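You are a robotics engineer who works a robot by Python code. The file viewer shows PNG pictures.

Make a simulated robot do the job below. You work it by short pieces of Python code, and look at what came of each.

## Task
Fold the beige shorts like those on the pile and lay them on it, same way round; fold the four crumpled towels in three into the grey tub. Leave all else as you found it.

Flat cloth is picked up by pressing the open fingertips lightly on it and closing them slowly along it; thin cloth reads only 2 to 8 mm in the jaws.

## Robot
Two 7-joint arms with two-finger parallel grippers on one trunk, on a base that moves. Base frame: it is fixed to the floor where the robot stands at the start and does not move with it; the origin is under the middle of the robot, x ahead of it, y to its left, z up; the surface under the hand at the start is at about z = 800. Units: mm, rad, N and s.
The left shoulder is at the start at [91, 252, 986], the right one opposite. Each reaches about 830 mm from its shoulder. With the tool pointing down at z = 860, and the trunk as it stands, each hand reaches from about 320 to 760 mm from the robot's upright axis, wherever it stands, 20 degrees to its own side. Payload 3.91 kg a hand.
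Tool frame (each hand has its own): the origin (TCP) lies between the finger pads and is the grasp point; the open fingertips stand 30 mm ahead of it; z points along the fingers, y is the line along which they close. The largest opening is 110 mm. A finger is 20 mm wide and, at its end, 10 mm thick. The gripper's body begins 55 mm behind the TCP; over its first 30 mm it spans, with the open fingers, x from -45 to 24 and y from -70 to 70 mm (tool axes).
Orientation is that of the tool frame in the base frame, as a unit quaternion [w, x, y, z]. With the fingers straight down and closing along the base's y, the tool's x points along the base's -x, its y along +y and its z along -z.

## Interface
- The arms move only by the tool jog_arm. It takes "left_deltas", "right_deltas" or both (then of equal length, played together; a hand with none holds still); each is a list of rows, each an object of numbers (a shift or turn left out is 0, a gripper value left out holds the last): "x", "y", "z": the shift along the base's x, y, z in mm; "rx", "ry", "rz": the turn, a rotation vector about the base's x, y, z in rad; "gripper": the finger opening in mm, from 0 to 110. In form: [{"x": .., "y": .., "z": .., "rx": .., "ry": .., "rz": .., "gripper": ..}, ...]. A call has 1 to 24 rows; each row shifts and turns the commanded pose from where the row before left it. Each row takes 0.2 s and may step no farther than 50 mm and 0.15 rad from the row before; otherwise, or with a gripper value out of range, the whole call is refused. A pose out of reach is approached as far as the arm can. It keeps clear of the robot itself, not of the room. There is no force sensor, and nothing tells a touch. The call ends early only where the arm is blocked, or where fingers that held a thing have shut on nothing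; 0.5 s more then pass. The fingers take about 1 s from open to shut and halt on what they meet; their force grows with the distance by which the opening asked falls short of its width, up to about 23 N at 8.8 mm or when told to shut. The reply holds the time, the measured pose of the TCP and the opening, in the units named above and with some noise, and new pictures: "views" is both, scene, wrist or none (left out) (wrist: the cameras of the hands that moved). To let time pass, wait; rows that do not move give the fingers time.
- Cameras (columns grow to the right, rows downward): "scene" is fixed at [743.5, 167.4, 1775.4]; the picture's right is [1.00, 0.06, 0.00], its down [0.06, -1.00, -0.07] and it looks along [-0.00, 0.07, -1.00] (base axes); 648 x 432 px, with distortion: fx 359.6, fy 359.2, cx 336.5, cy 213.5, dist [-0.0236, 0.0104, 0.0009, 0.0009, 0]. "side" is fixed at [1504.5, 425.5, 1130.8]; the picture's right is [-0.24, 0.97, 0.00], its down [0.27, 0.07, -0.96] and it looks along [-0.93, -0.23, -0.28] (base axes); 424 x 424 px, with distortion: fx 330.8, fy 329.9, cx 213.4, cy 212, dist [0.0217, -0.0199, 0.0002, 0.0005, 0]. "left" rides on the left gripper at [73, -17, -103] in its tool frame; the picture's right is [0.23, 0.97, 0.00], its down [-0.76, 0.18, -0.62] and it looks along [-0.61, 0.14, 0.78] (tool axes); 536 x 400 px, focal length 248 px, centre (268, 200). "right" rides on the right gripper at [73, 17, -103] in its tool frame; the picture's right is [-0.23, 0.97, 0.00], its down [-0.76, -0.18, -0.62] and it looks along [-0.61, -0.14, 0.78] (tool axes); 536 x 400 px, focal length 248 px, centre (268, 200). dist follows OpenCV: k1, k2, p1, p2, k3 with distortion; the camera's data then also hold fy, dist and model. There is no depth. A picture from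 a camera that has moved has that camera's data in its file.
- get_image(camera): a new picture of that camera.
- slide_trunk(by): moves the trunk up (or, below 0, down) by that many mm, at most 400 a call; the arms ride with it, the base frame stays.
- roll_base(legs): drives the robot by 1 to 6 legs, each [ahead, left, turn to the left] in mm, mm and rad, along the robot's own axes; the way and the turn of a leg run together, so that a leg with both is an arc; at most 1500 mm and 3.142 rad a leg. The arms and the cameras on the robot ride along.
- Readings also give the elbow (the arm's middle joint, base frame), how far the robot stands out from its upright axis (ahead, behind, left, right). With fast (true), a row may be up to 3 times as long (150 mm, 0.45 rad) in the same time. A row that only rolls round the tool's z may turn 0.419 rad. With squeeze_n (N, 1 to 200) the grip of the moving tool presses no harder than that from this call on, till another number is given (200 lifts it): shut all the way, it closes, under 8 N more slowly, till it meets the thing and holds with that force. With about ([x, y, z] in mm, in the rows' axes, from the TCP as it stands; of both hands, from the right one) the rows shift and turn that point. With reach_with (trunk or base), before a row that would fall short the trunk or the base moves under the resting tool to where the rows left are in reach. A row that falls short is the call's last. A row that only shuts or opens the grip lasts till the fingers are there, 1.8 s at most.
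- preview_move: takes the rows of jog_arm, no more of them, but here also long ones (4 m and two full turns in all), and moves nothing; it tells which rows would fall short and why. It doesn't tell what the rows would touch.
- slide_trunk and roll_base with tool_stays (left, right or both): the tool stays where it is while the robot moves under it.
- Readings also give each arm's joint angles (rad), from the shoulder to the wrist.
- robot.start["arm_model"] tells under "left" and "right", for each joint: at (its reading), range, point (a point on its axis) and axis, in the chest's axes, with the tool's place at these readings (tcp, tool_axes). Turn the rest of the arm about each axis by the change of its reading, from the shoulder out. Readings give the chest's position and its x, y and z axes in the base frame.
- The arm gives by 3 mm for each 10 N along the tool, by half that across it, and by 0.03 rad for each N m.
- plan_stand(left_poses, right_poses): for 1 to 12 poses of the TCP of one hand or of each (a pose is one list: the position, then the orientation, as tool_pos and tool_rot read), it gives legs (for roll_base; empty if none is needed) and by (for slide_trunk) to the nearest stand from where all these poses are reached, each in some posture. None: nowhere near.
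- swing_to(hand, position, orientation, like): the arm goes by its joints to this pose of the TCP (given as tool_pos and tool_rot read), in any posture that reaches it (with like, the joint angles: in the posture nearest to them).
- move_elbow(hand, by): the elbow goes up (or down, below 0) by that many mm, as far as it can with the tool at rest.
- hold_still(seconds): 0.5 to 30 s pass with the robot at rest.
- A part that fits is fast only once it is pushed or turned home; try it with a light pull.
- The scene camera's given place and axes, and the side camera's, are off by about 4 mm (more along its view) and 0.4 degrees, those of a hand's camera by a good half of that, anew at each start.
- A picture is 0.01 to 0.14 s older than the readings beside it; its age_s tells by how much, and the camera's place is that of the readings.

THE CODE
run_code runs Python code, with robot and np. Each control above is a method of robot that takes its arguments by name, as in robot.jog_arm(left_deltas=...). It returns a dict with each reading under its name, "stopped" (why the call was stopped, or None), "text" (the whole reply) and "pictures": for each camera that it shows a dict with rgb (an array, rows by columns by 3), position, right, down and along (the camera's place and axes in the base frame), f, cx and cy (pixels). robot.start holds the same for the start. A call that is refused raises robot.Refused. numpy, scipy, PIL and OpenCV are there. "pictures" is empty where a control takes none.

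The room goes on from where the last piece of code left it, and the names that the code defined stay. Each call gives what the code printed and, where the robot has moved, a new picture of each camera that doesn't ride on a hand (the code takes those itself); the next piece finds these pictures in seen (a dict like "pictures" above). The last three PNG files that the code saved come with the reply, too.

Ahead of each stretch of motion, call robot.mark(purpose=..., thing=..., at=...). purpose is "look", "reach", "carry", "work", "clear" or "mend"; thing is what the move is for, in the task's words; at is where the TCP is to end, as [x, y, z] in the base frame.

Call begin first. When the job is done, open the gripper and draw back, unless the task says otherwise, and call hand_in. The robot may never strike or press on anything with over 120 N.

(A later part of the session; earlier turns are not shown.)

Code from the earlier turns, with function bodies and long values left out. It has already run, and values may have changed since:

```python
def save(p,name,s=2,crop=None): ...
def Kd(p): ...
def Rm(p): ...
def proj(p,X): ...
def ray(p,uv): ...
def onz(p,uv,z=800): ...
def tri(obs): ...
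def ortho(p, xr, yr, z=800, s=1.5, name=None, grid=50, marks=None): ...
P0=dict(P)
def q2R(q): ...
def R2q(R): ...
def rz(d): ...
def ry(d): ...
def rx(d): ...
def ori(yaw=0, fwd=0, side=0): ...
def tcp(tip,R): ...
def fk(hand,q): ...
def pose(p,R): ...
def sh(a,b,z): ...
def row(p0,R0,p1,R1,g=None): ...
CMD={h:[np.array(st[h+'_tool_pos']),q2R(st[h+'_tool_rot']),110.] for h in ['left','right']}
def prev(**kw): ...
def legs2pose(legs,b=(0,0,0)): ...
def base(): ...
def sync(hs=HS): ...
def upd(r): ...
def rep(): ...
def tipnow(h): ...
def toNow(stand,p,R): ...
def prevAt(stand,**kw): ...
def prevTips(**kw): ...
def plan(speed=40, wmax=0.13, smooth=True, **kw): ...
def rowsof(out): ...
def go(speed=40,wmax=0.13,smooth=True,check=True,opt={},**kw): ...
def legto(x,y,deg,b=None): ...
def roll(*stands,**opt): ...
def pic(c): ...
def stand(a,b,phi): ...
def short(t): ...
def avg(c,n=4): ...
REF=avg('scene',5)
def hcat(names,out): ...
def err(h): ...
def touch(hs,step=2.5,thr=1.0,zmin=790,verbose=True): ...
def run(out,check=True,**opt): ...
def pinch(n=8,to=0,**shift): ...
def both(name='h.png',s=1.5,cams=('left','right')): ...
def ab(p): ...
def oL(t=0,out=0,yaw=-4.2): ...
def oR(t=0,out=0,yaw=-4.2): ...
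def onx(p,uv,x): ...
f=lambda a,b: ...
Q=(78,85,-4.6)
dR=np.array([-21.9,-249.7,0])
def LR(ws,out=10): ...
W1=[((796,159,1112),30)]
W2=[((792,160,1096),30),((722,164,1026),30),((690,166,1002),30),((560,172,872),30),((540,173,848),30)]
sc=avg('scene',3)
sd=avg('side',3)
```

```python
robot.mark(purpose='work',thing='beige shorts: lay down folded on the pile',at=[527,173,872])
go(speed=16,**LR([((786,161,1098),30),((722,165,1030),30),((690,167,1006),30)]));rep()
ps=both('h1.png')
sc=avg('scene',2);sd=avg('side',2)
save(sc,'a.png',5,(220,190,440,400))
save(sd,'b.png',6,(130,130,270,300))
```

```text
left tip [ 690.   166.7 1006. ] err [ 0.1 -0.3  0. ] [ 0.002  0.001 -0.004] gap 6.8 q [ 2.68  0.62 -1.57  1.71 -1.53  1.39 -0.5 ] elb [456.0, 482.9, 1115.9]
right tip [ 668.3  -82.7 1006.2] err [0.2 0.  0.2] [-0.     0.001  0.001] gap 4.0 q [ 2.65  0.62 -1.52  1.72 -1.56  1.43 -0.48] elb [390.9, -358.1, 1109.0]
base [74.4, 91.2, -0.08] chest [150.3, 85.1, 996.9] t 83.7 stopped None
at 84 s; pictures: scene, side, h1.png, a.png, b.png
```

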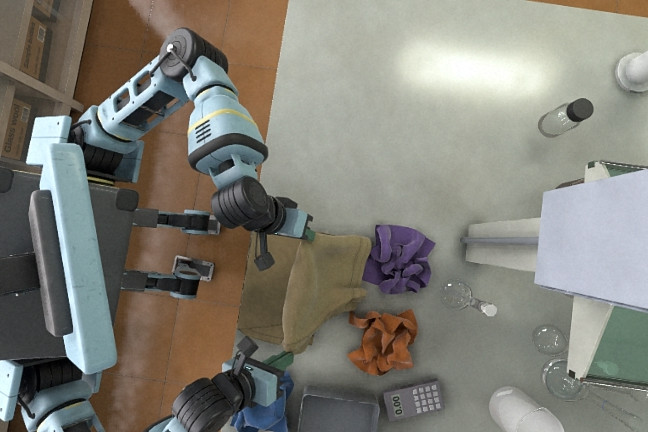

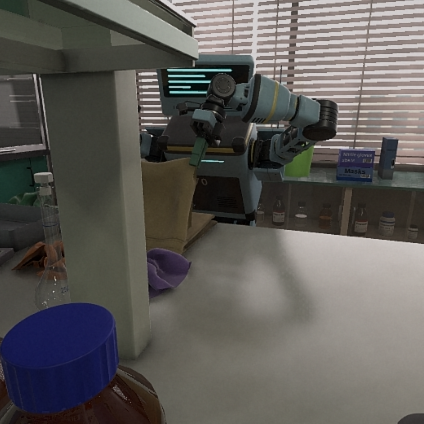

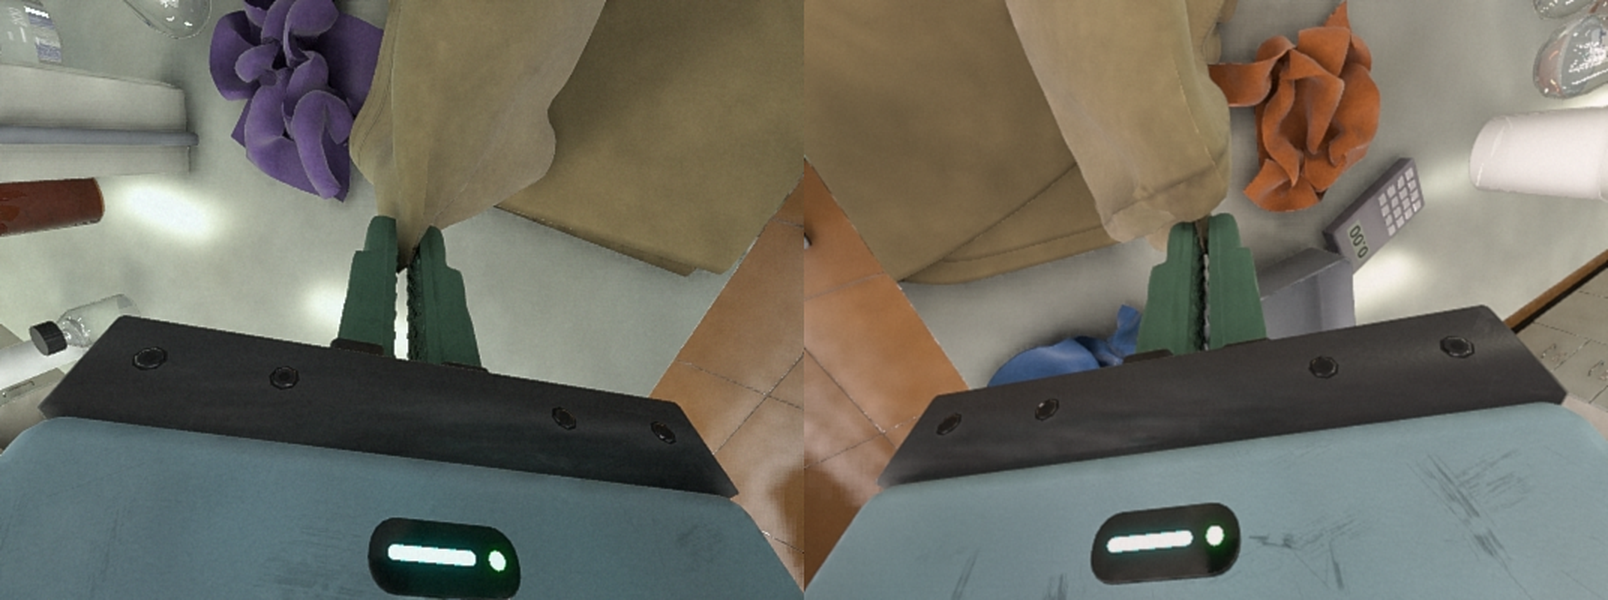

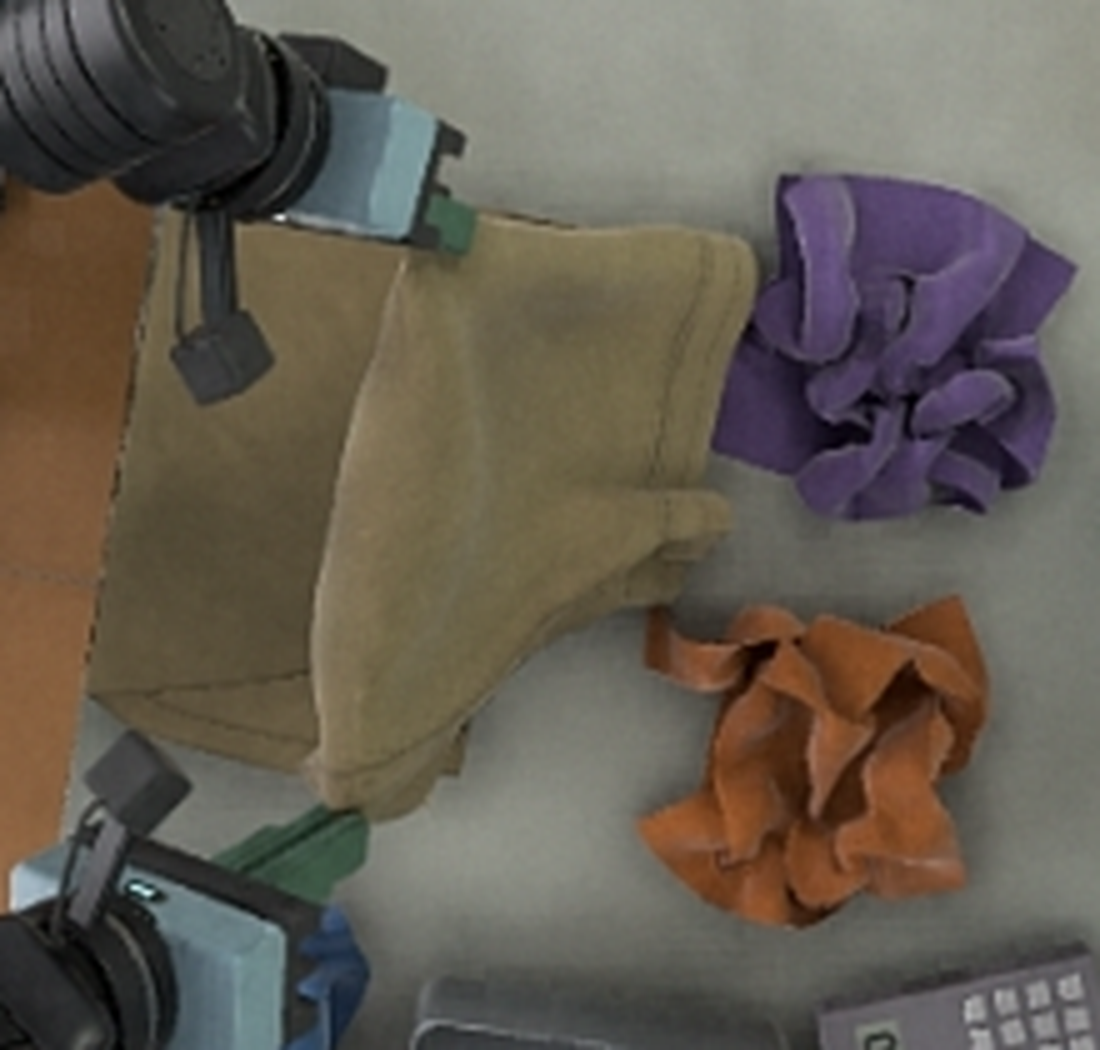

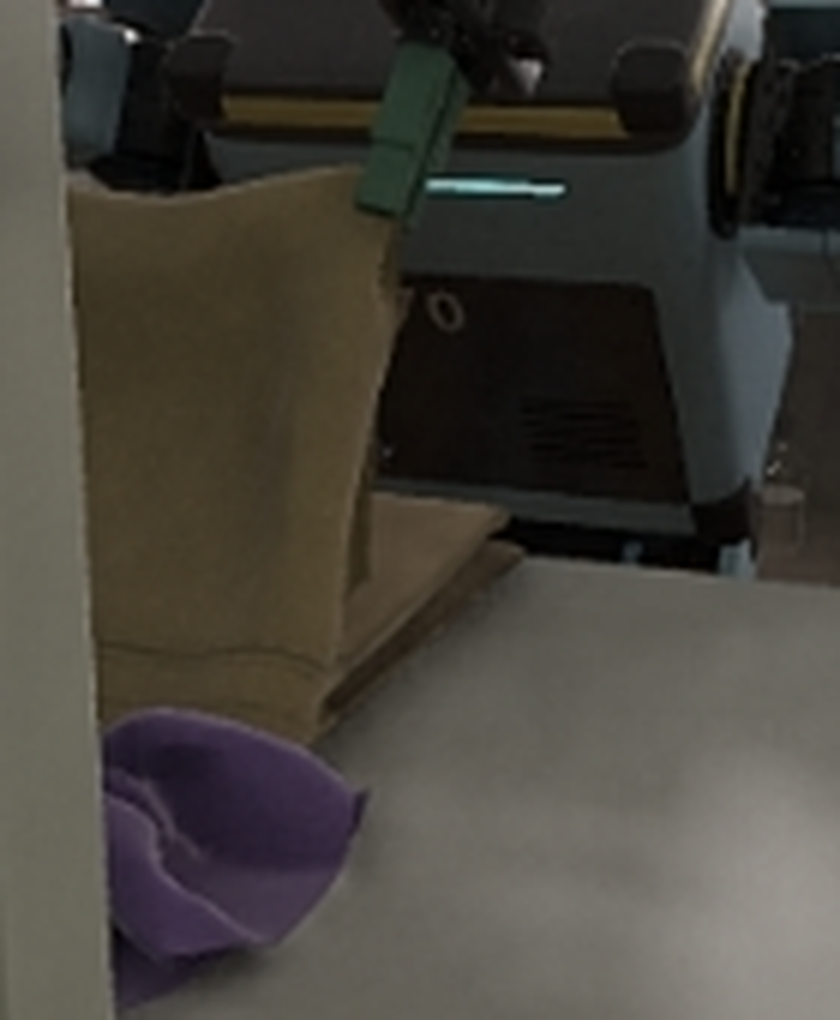

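```python
go(speed=14,**LR([((635,169,962),30),((565,172,885),30),((543,174,858),30)]));rep()
ps=both('h1.png')
sc=avg('scene',2);sd=avg('side',2)
ortho(sc,(470,900),(-160,230),845,2.4,'a.png',marks=[(528.7,182.7),(505,-85),(792,169.6),(776,-21),(697,-109)])
save(sd,'b.png',7,(130,170,270,290))
```

```text
left tip [543.  173.4 858.4] err [-0.  -0.6  0.3] [-0.    -0.003 -0.001] gap 6.8 q [ 2.49  0.79 -1.62  2.42 -1.87  1.38  0.06] elb [450.2, 529.0, 1053.9]
right tip [521.3 -75.5 858. ] err [0.4 0.2 0.1] [-0.001  0.005 -0.001] gap 4.4 q [ 2.5   0.82 -1.63  2.43 -1.86  1.37  0.05] elb [365.0, -409.0, 1053.9]
base [74.4, 91.2, -0.08] chest [150.2, 85.2, 996.8] t 87.9 stopped None
at 88 s; pictures: scene, side, h1.png, a.png, b.png
```

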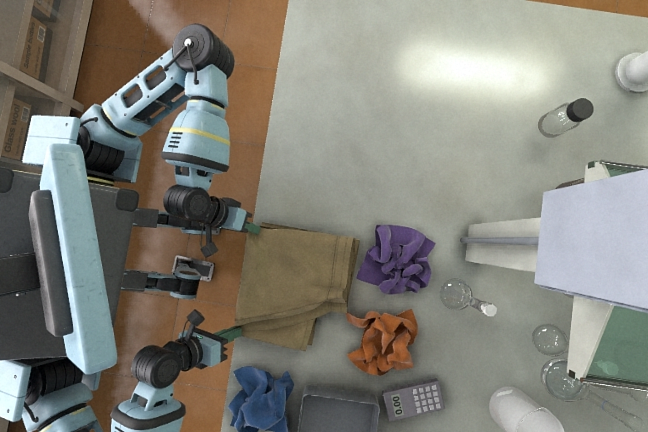

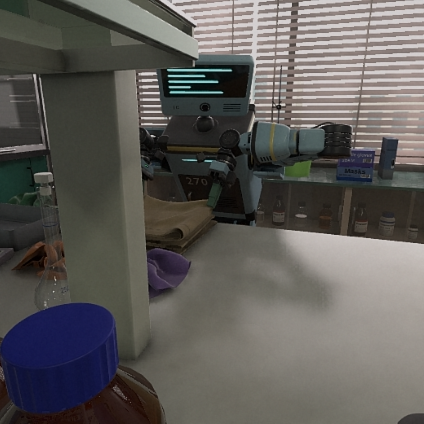

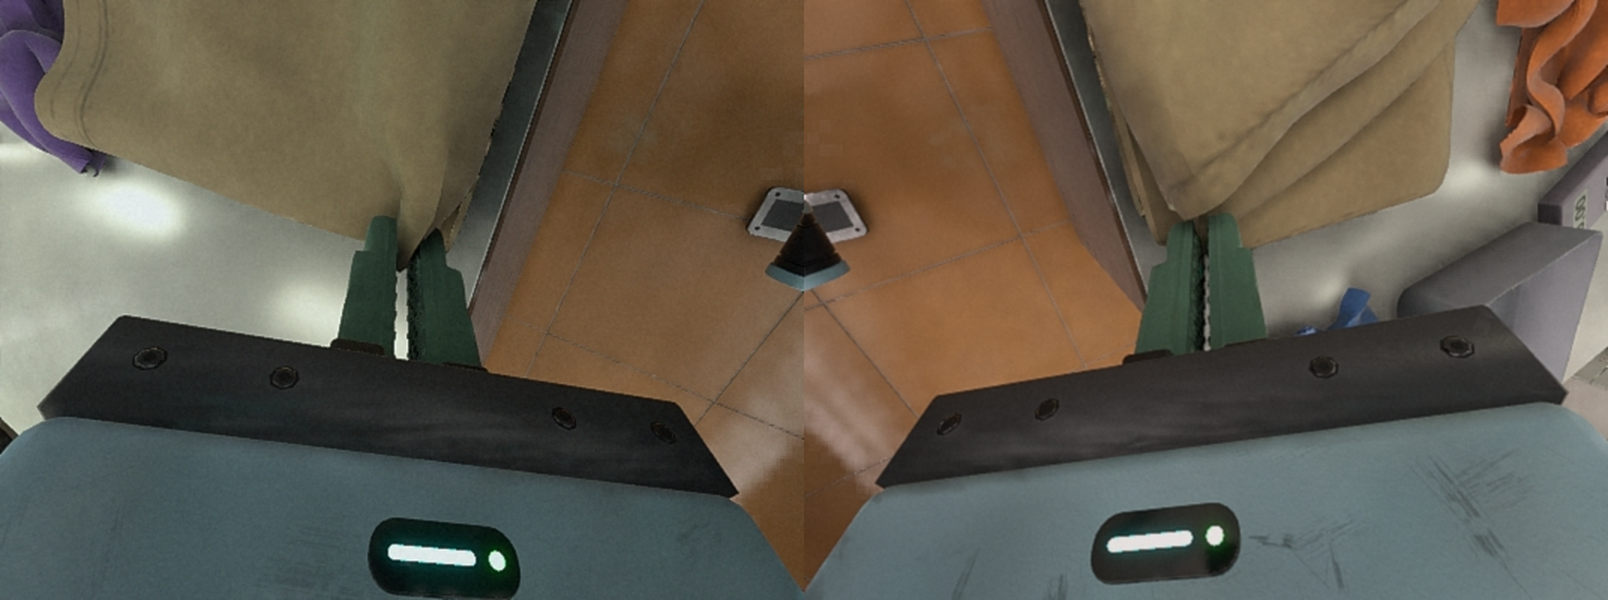

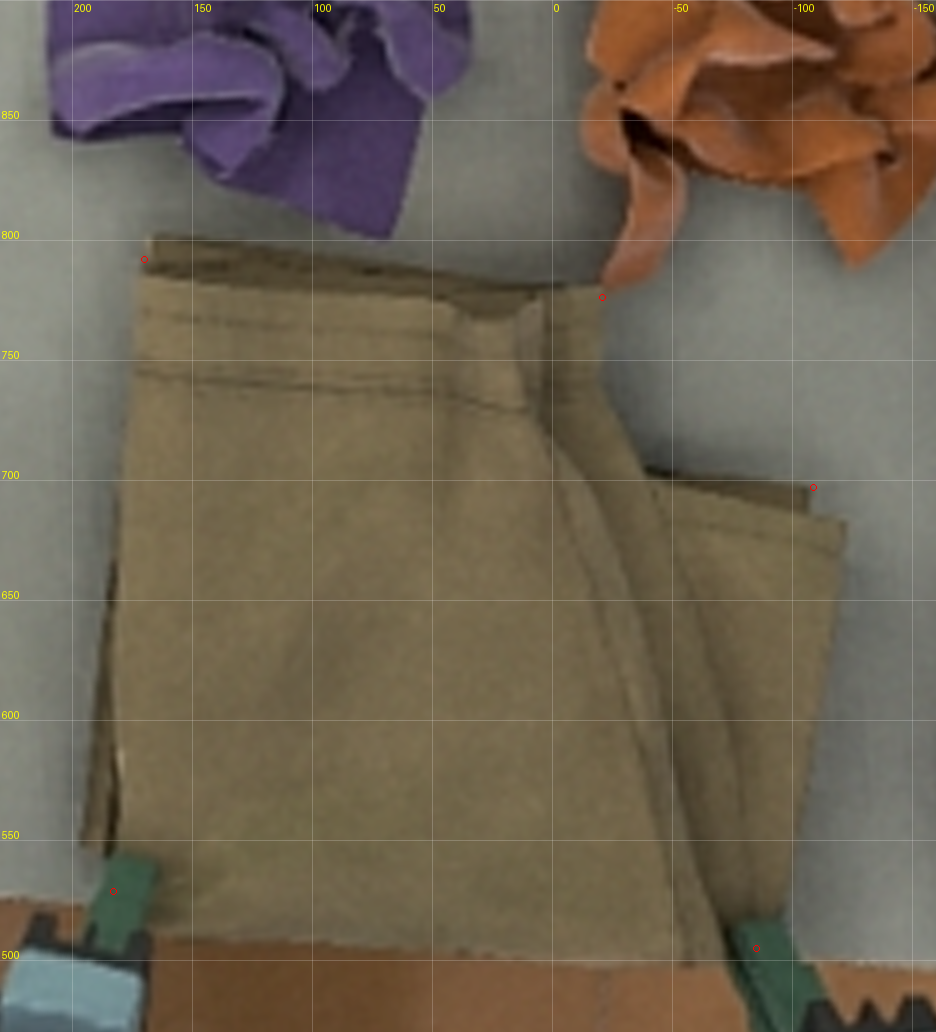

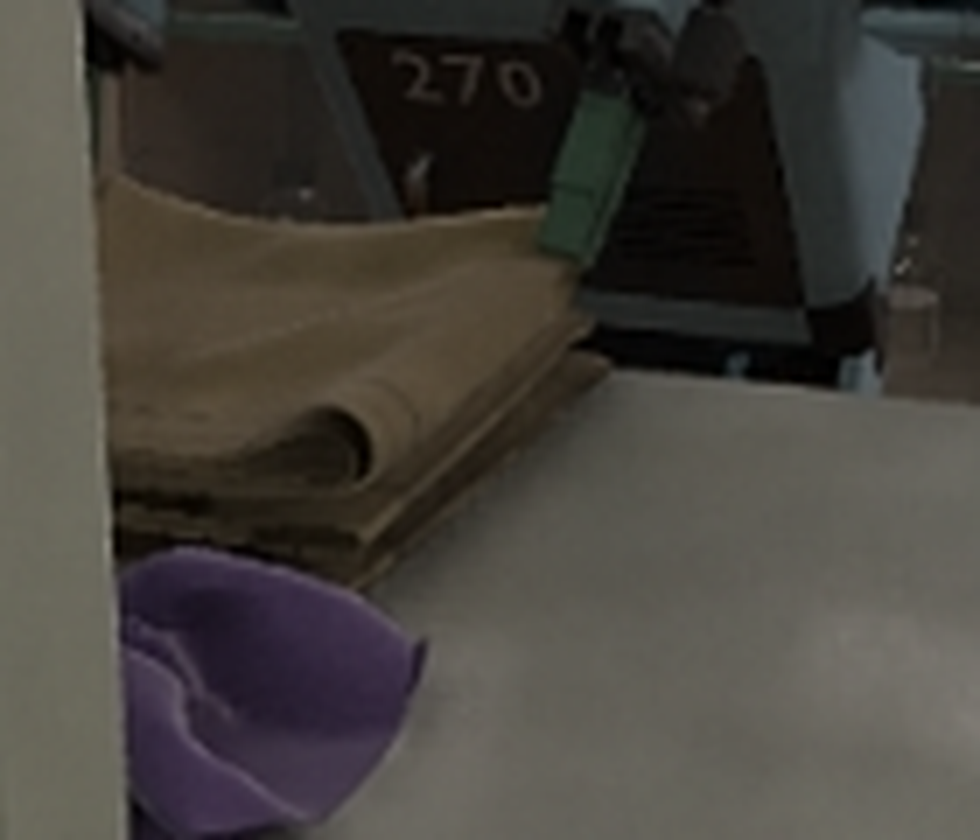

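```python
go(speed=8,**LR([((550,174,849),27)]))
robot.mark(purpose='clear',thing='beige shorts',at=[560,190,960])
pinch(n=2,to=34,left=[0,0,4],right=[0,0,4])
go(speed=[20,40],left=[((549,180,890),oL(22,8,-5),40),((560,215,950),oL(5,5,-15),50)],right=[((527,-82,890),oR(22,8,-5),40),((535,-130,950),oR(5,5,15),50)]);rep()
ps=both('h1.png')
sc=avg('scene',3);sd=avg('side',2)
ortho(sc,(470,900),(-160,230),845,2.4,'a.png',marks=[(528.7,182.7),(505,-85),(792,169.6),(776,-21),(697,-109)])
save(sd,'b.png',7,(130,170,270,290))
```

```text
left tip [559.4 214.5 950.7] err [-0.6 -0.4  0.7] [-0.002  0.    -0.003] gap 49.6 q [ 2.62  0.75 -1.51  1.93 -1.19  1.66 -0.53] elb [443.9, 519.1, 1094.0]
right tip [ 534.9 -129.4  950.3] err [0.  0.4 0.3] [ 0.006  0.005 -0.002] gap 50.4 q [ 2.6   0.8  -1.5   1.91 -1.18  1.68 -0.75] elb [360.1, -403.0, 1086.0]
base [74.4, 91.2, -0.08] chest [149.8, 85.2, 998.1] t 91.3 stopped None
at 91 s; pictures: scene, side, h1.png, a.png, b.png
```

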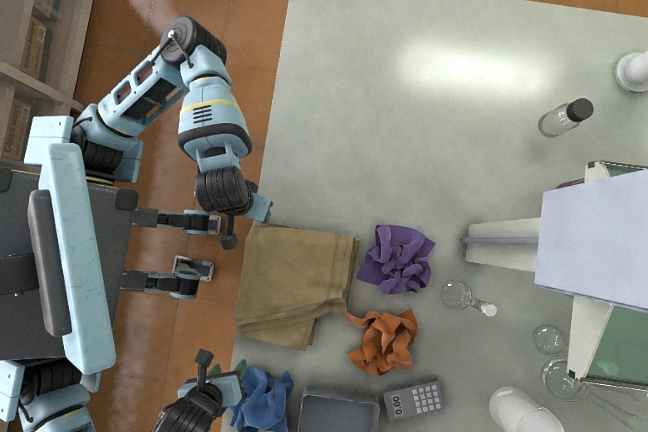

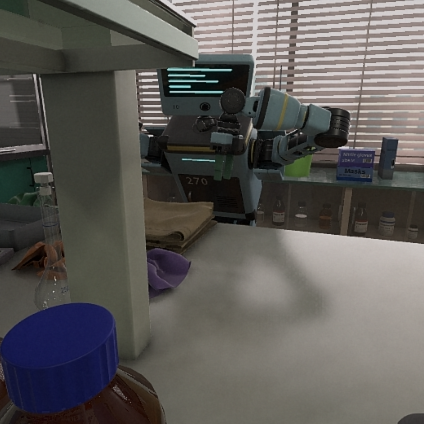

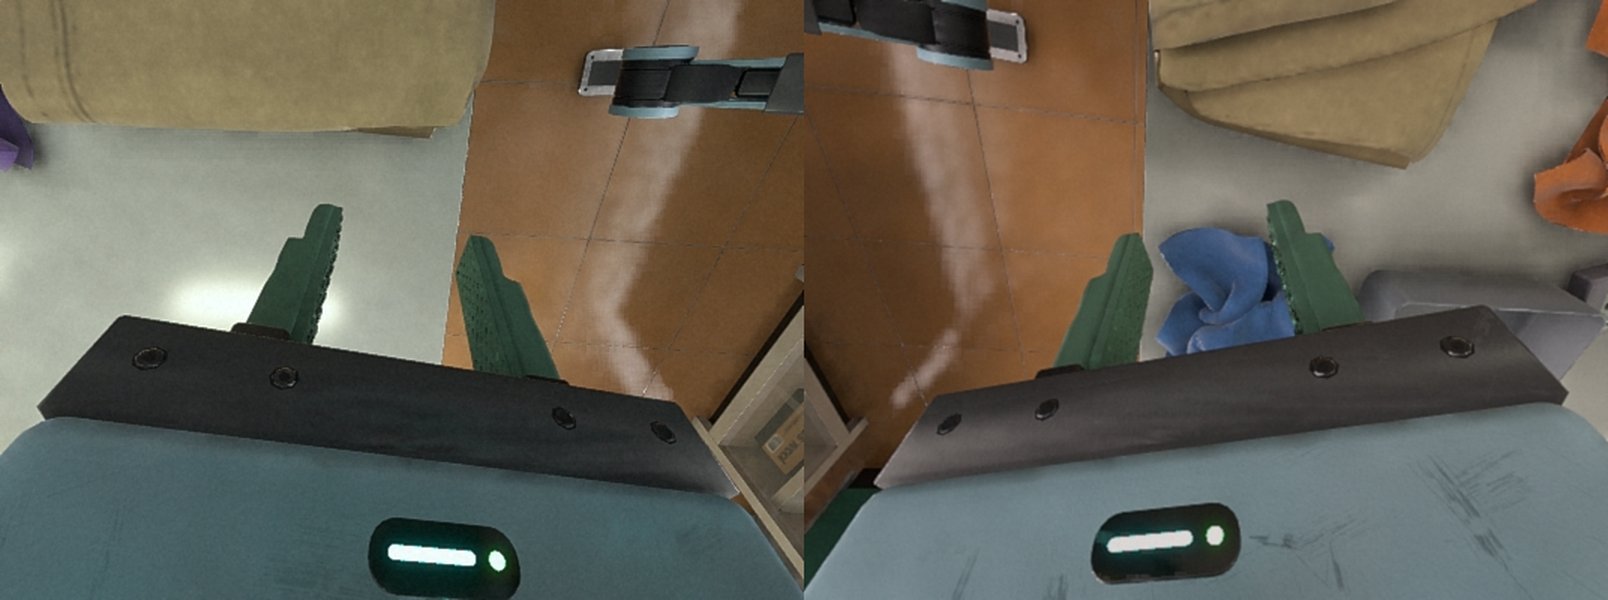

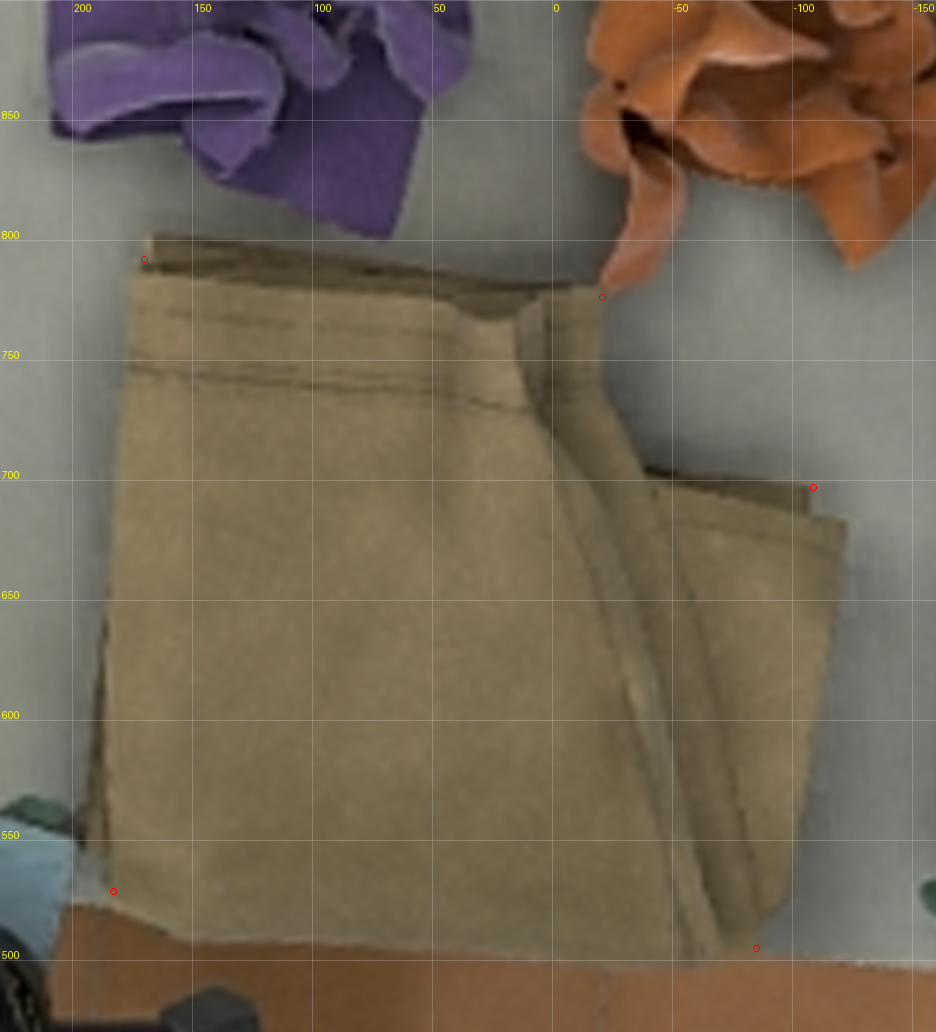

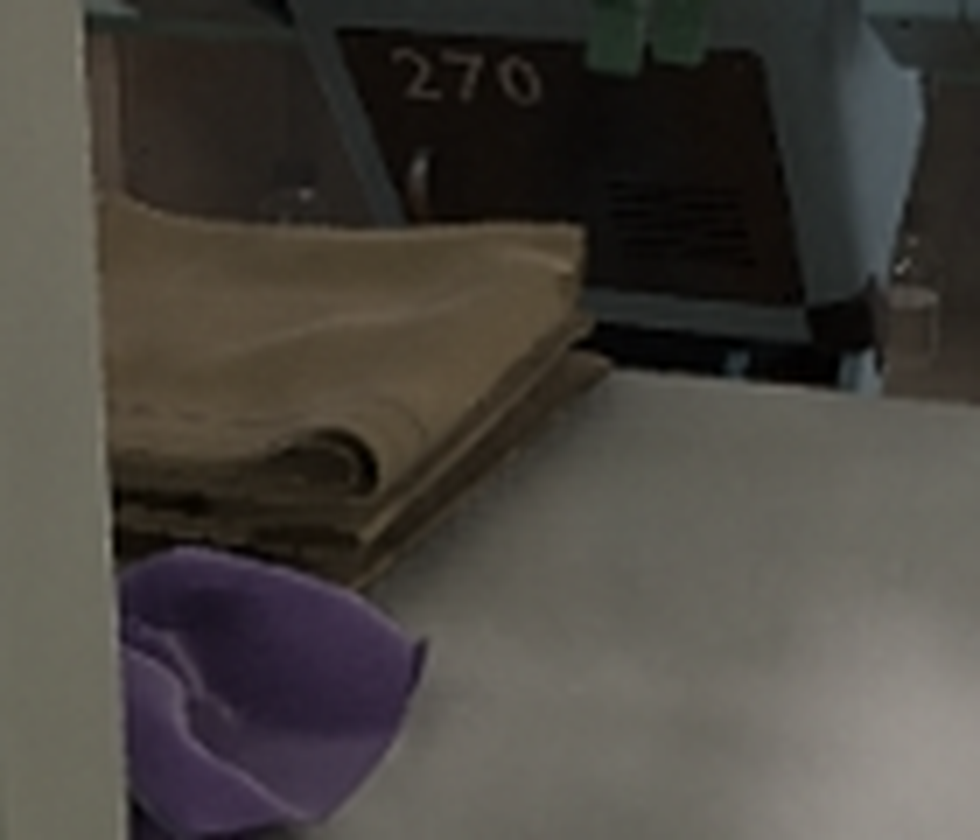

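```python
robot.mark(purpose='reach',thing='purple towel',at=[850,200,960])
roll((205,105,-4.2))
go(speed=40,wmax=0.145,left=[((865,200,935),ori(-4.2,8),50)],right=[((760,-20,940),ori(-4.2,0),40)]);rep()
PL=avg('left',3);PR=avg('right',3)
save(PL,'left.png',2.6,(0,0,536,280));save(PR,'right.png',2.6,(0,0,536,280))
ortho(REF,(750,1050),(-220,250),815,3.2,'o.png')
```

```text
left tip [865.4 200.4 935.7] err [0.4 0.3 0.7] [ 0.003 -0.001 -0.003] gap 49.6 q [ 2.48  0.38 -1.52  1.19 -1.49  1.72 -2.32] elb [630.1, 420.0, 1076.1]
right tip [760.5 -19.9 939.7] err [ 0.4  0.1 -0.3] [-0.    -0.004 -0.003] gap 39.2 q [ 2.49  0.34 -1.46  1.4  -1.34  1.81 -2.04] elb [582.2, -259.1, 1079.0]
base [207.2, 102.7, -0.072] chest [281.4, 98.5, 998.0] t 95.6 stopped None
at 96 s; pictures: scene, side, left.png, right.png, o.png
```

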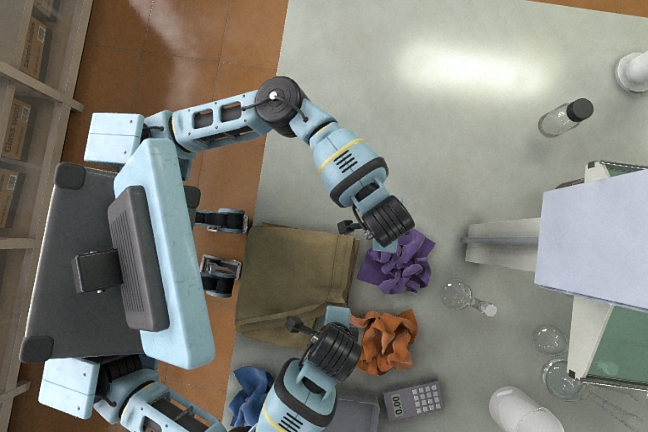

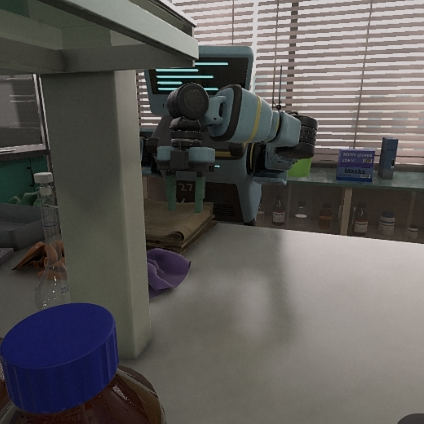

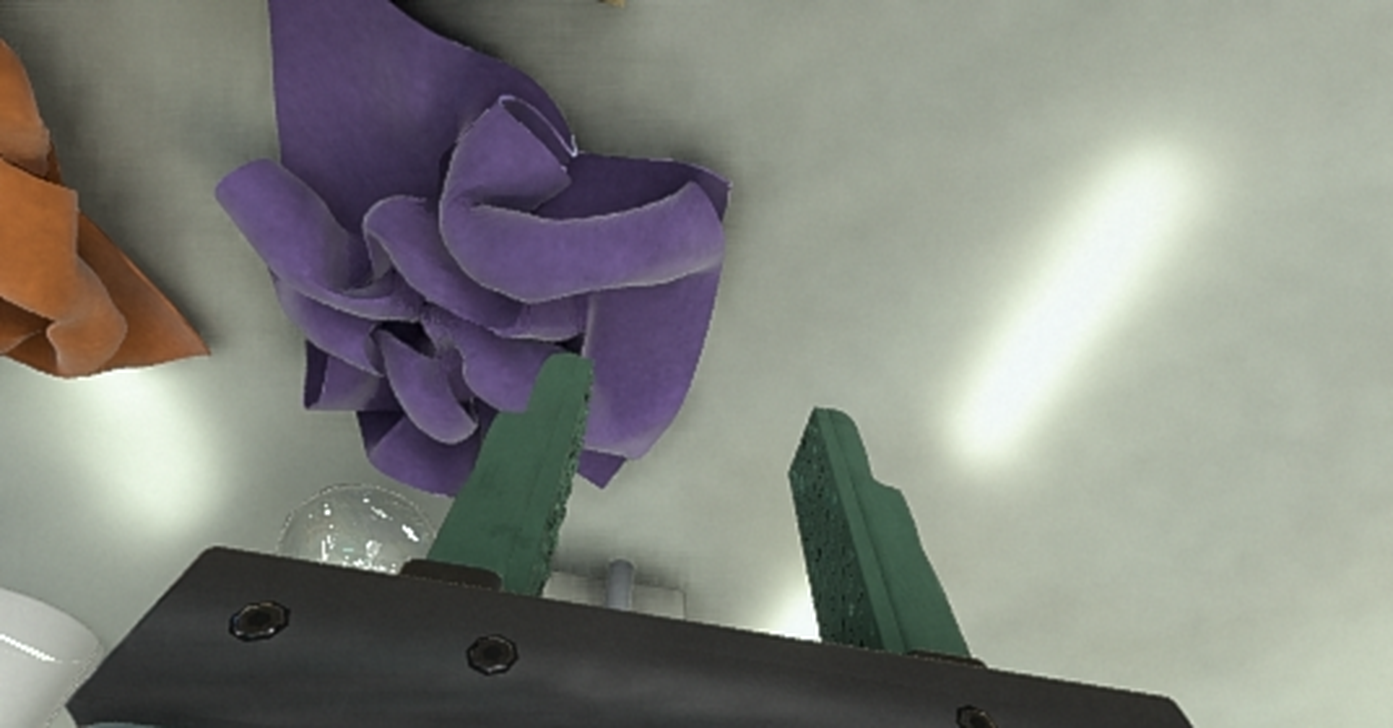

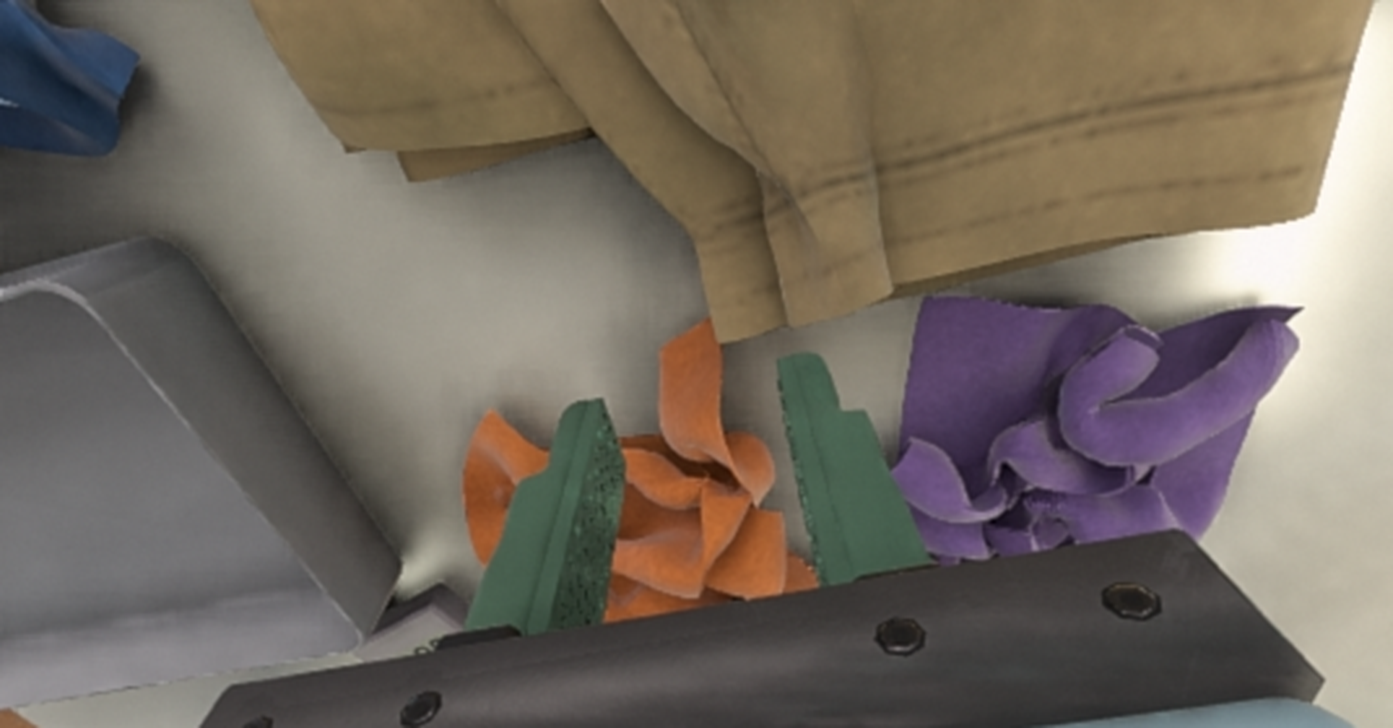

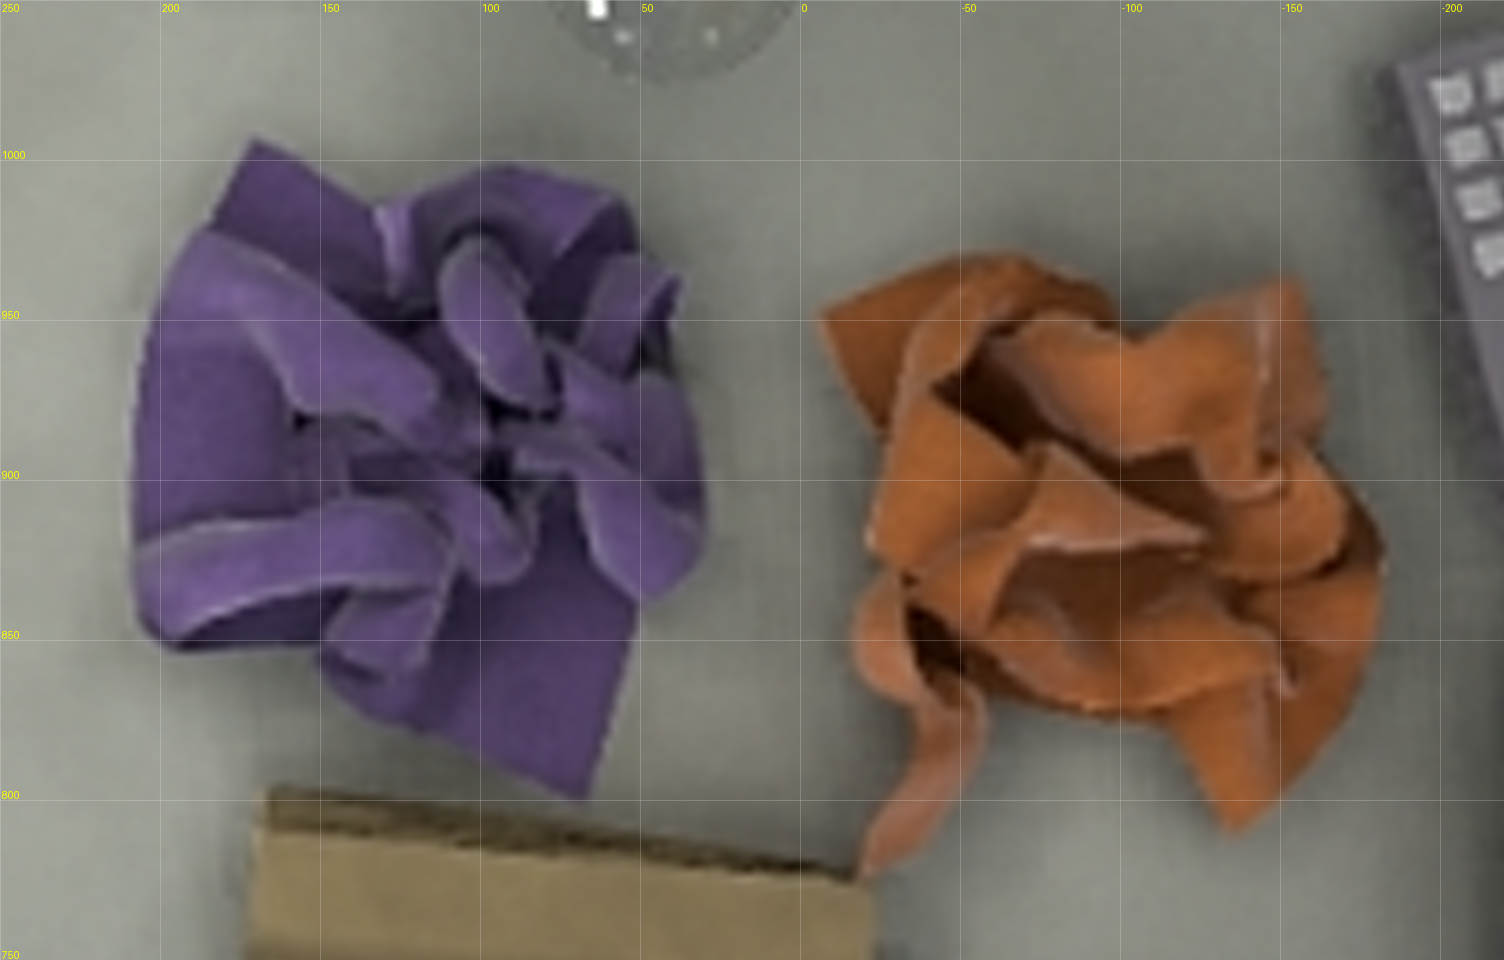

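```python
k=2.6
def T(*a): 
    X,e=tri([(p,np.array(uv,float)/s) for p,uv,s in a]);return np.round(X,1),[tuple(x) for x in np.array(e).tolist()]
print('B',T((PL,(731,185),k),(PR,(1302,308),k)))
print('B hump',T((PL,(695,182),k),(PR,(1272,320),k)))
print('kink',T((PL,(577,153),k),(PR,(1160,338),k)))
print('A',onz(PR,np.array([[925,297]])/k,802),onz(REF,proj(REF,[800,67,815]),802))
print('C',onz(PL,np.array([[604,488]])/k,802),onz(REF,proj(REF,[1007,170,815]),802))
print('orange c',onz(PL,np.array([[210,353]])/k,802),onz(REF,proj(REF,[951,-6,815]),802))
print('orange c2',onz(PR,np.array([[490,408]])/k,802),onz(REF,proj(REF,[789,-135,815]),802))
print('tub rim near-left',T((PR,(50,285),k),(REF,(302,397),1)),'far-left',T((PR,(357,645),k),(REF,(377,404),1)))
ortho(PL,(770,1030),(10,250),803,3.2,'o1.png',grid=20);ortho(PR,(770,1030),(10,250),803,3.2,'o2.png',grid=20);hcat(['o1.png','o2.png'],'o.png')
save(PL,'a.png',10,(170,20,300,130))
```

```text
B (array([854.3, 206.9, 815.5]), [(0.3, -0.5), (-0.2, 0.4)])
B hump (array([854.3, 194.2, 818.5]), [(0.3, -0.5), (-0.2, 0.5)])
kink (array([851.7, 153.4, 815.7]), [(0.6, -1.5), (-0.4, 1.3)])
A [[809.248238    64.81751716 802.        ]] [[800.76478551  65.64098292 802.        ]]
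C [[1024.13995991  168.14988057  802.        ]] [[1010.56674302  170.03519367  802.        ]]
orange c [[969.49229535 -16.76176555 802.        ]] [[953.80872553  -8.34714702 802.        ]]
orange c2 [[ 800.90517239 -135.68328692  802.        ]] [[ 789.61588921 -139.09329446  802.        ]]
tub rim near-left (array([ 687.9, -236.1,  846.7]), [(-6.9, -5.4), (2.2, -0.3)]) far-left (array([ 870.5, -232.3,  864.6]), [(-2.1, -0.2), (0.6, -0.8)])
at 96 s; pictures: o.png, a.png
```

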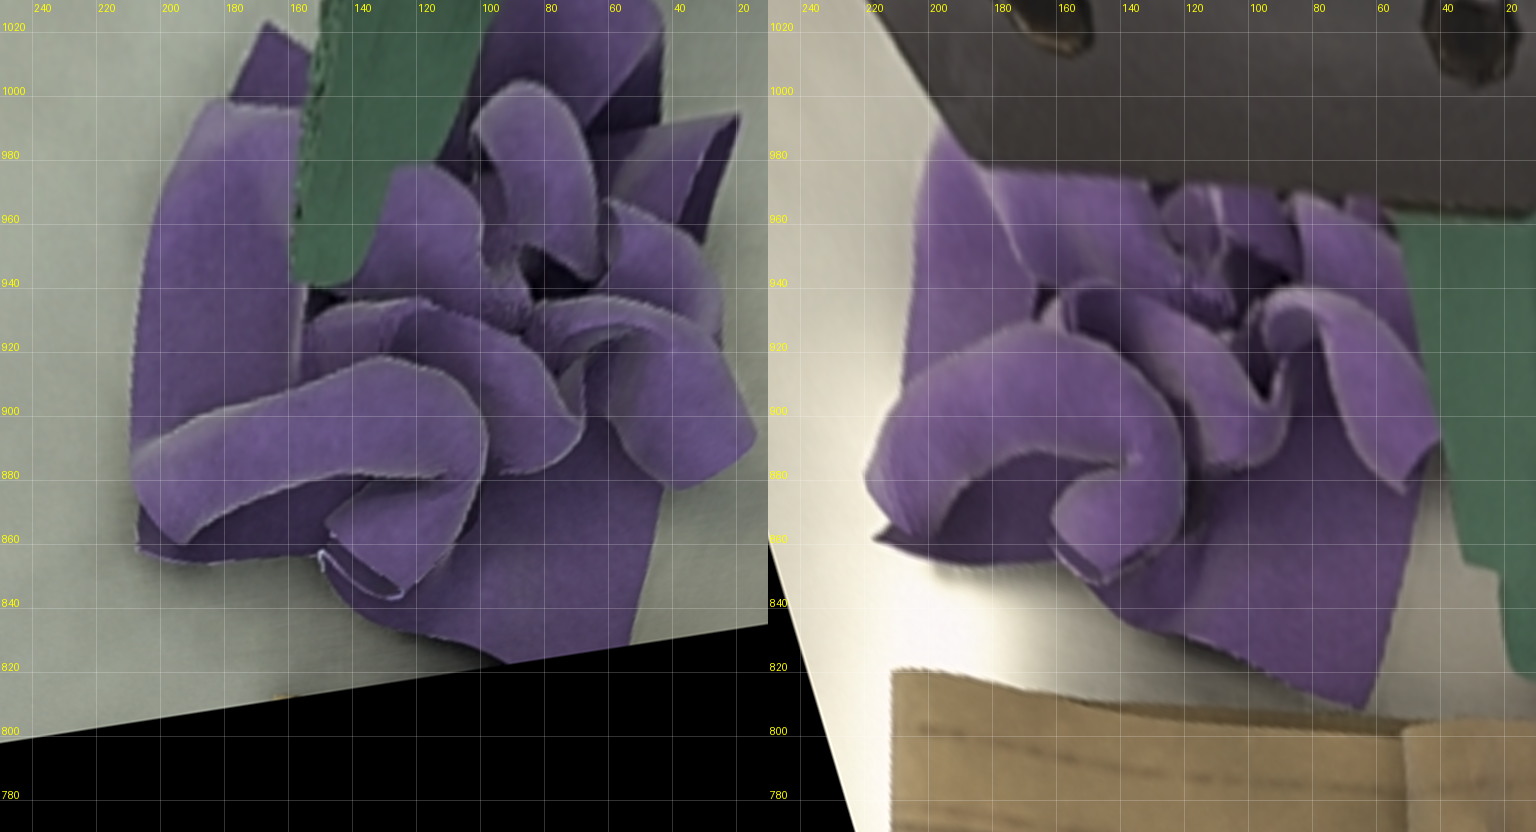

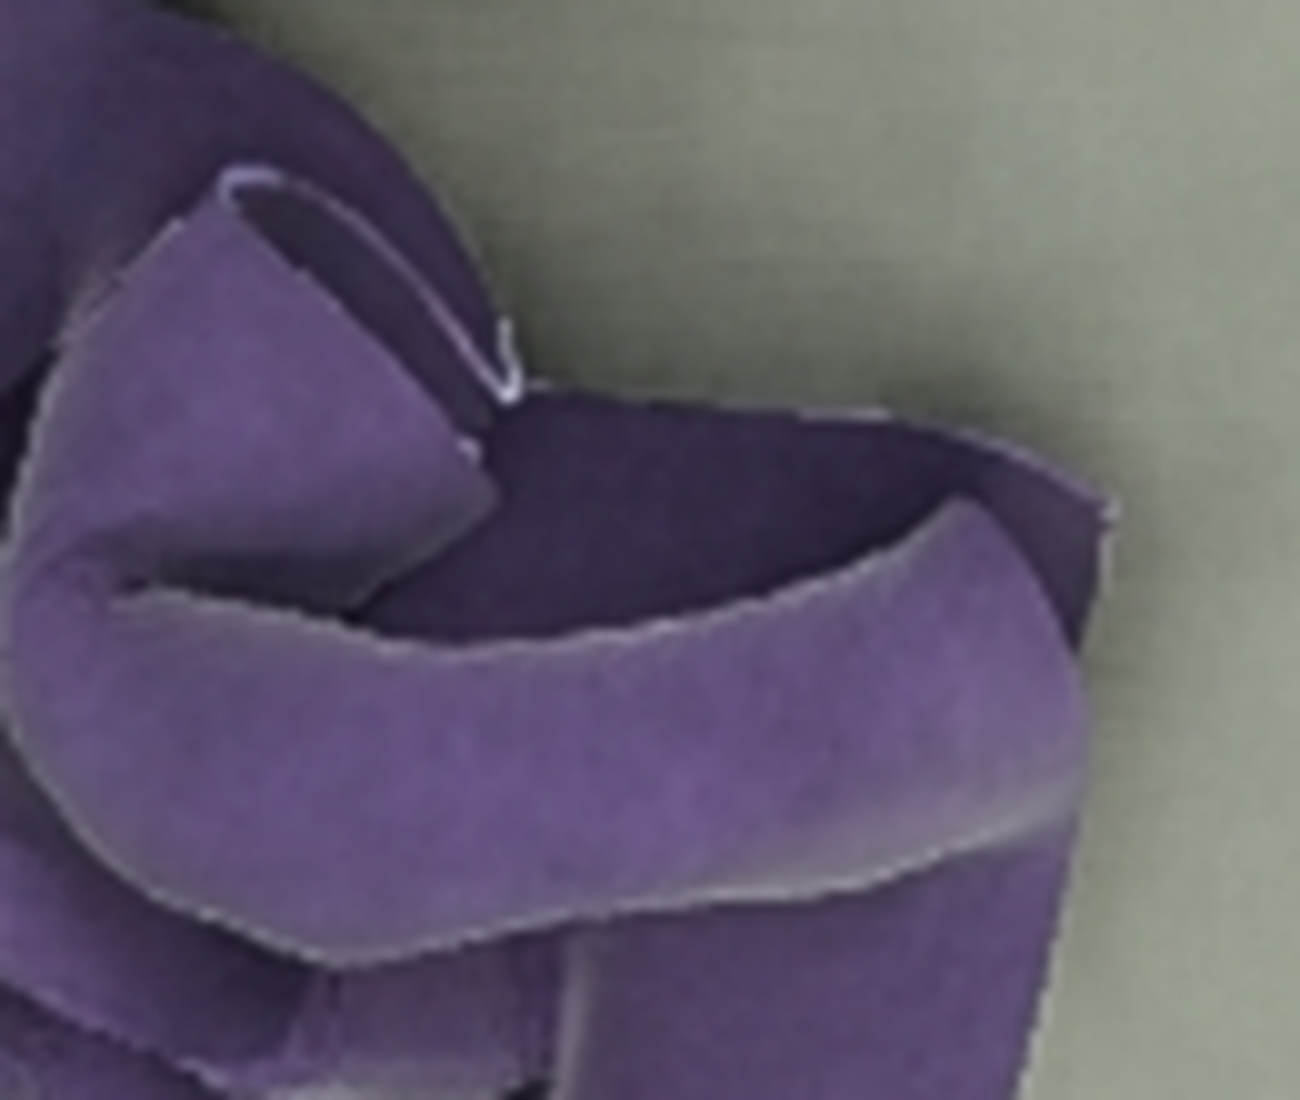

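```python
def fingers(h,z=None):
    p,R,g=CMD[h];t=tipnow(h);out=[]
    for s in (-1,1):
        for dx in (-10,10):
            for dy in (g/2,g/2+10): out.append(t+R.apply([dx,s*dy,0]))
    return out
robot.mark(purpose='reach',thing='purple towel: near right corner',at=[830,80,830])
RA=ori(-18,0,2)
go(speed=[40,25],left=[((850,250,925),ori(-4.2,8),40),((840,270,915),)],right=[((828,70,905),RA,42),((830,82,845),)]);rep()
PR2=pic('right');ortho(PR2,(780,920),(10,230),802,4,'o.png',grid=10,marks=fingers('right'))
```

```text
left tip [840.1 269.6 915. ] err [ 0.2 -0.4 -0. ] [ 0.001  0.001 -0.001] gap 39.6 q [ 2.47  0.61 -1.53  1.44 -1.48  1.69 -2.3 ] elb [607.0, 494.1, 1063.0]
right tip [829.4  82.  844.7] err [-0.6 -0.  -0.3] [-0.001 -0.    -0.003] gap 42.4 q [ 2.34 -0.02 -1.54  0.92 -1.46  1.64 -1.94] elb [608.9, -141.1, 1031.0]
base [207.2, 102.7, -0.072] chest [281.3, 98.4, 998.4] t 97.4 stopped None
at 97 s; pictures: scene, side, o.png
```

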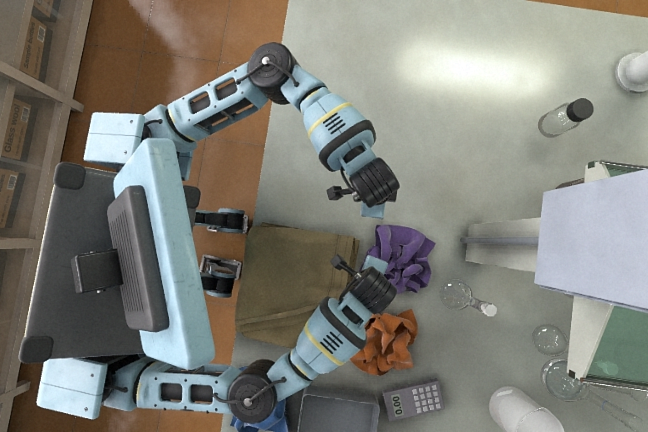

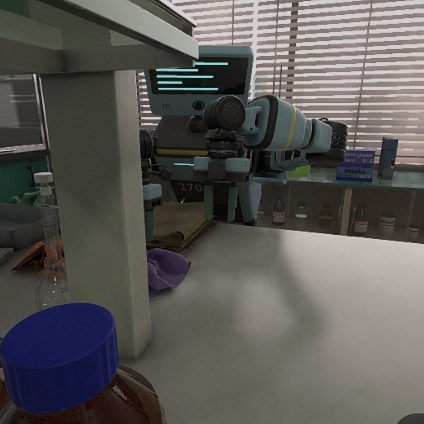

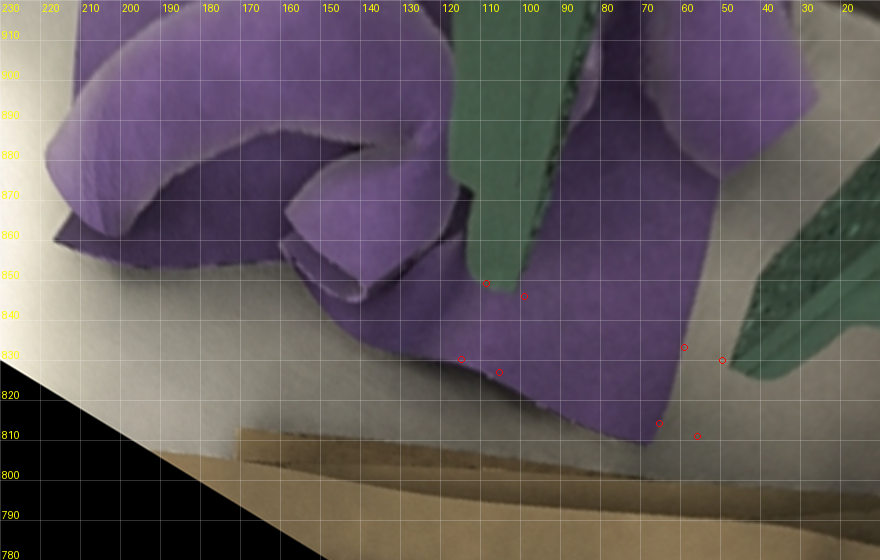

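```python
def pinch(n=7,to=0,**shift):
    out={}
    for h,d in shift.items():
        p,R,g=CMD[h];d=np.array(d,float)
        out[h]=[(p+d*i/n,R,g+(to-g)*i/n) for i in range(1,n+1)]+[(p+d,R,to)]
    return run(out,check=False)
def cdir(h):
    d=CMD[h][1].apply([0,1,0]);d[2]=0;return d/np.linalg.norm(d)
go(speed=[22,10],right=[((833,84.5,812),),((833,84.5,801),)]);print(err('right'))
touch(['right'],step=2,thr=0.9,zmin=794)
pinch(right=17*cdir('right'));rep()
PR2=avg('right',2);save(PR2,'a.png',3.5,(110,20,430,260))
```

```text
[-0.07646387  0.19574181 -0.58172481]
right 799.0 [-0.1 -0.   1. ]
left tip [840.  269.6 915.3] err [ 0.1 -0.4  0.3] [ 0.001  0.001 -0.001] gap 39.6 q [ 2.47  0.61 -1.54  1.44 -1.48  1.69 -2.3 ] elb [608.0, 494.1, 1063.0]
right tip [838.6 100.5 799.5] err [ 0.5 -0.2  0.5] [ 0.     0.004 -0.003] gap 0.0 q [ 2.28 -0.1  -1.6   0.81 -1.48  1.56 -1.99] elb [608.9, -114.9, 1010.1]
base [207.2, 102.7, -0.072] chest [281.2, 98.6, 998.7] t 100.6 stopped None
at 101 s; pictures: scene, side, a.png
```

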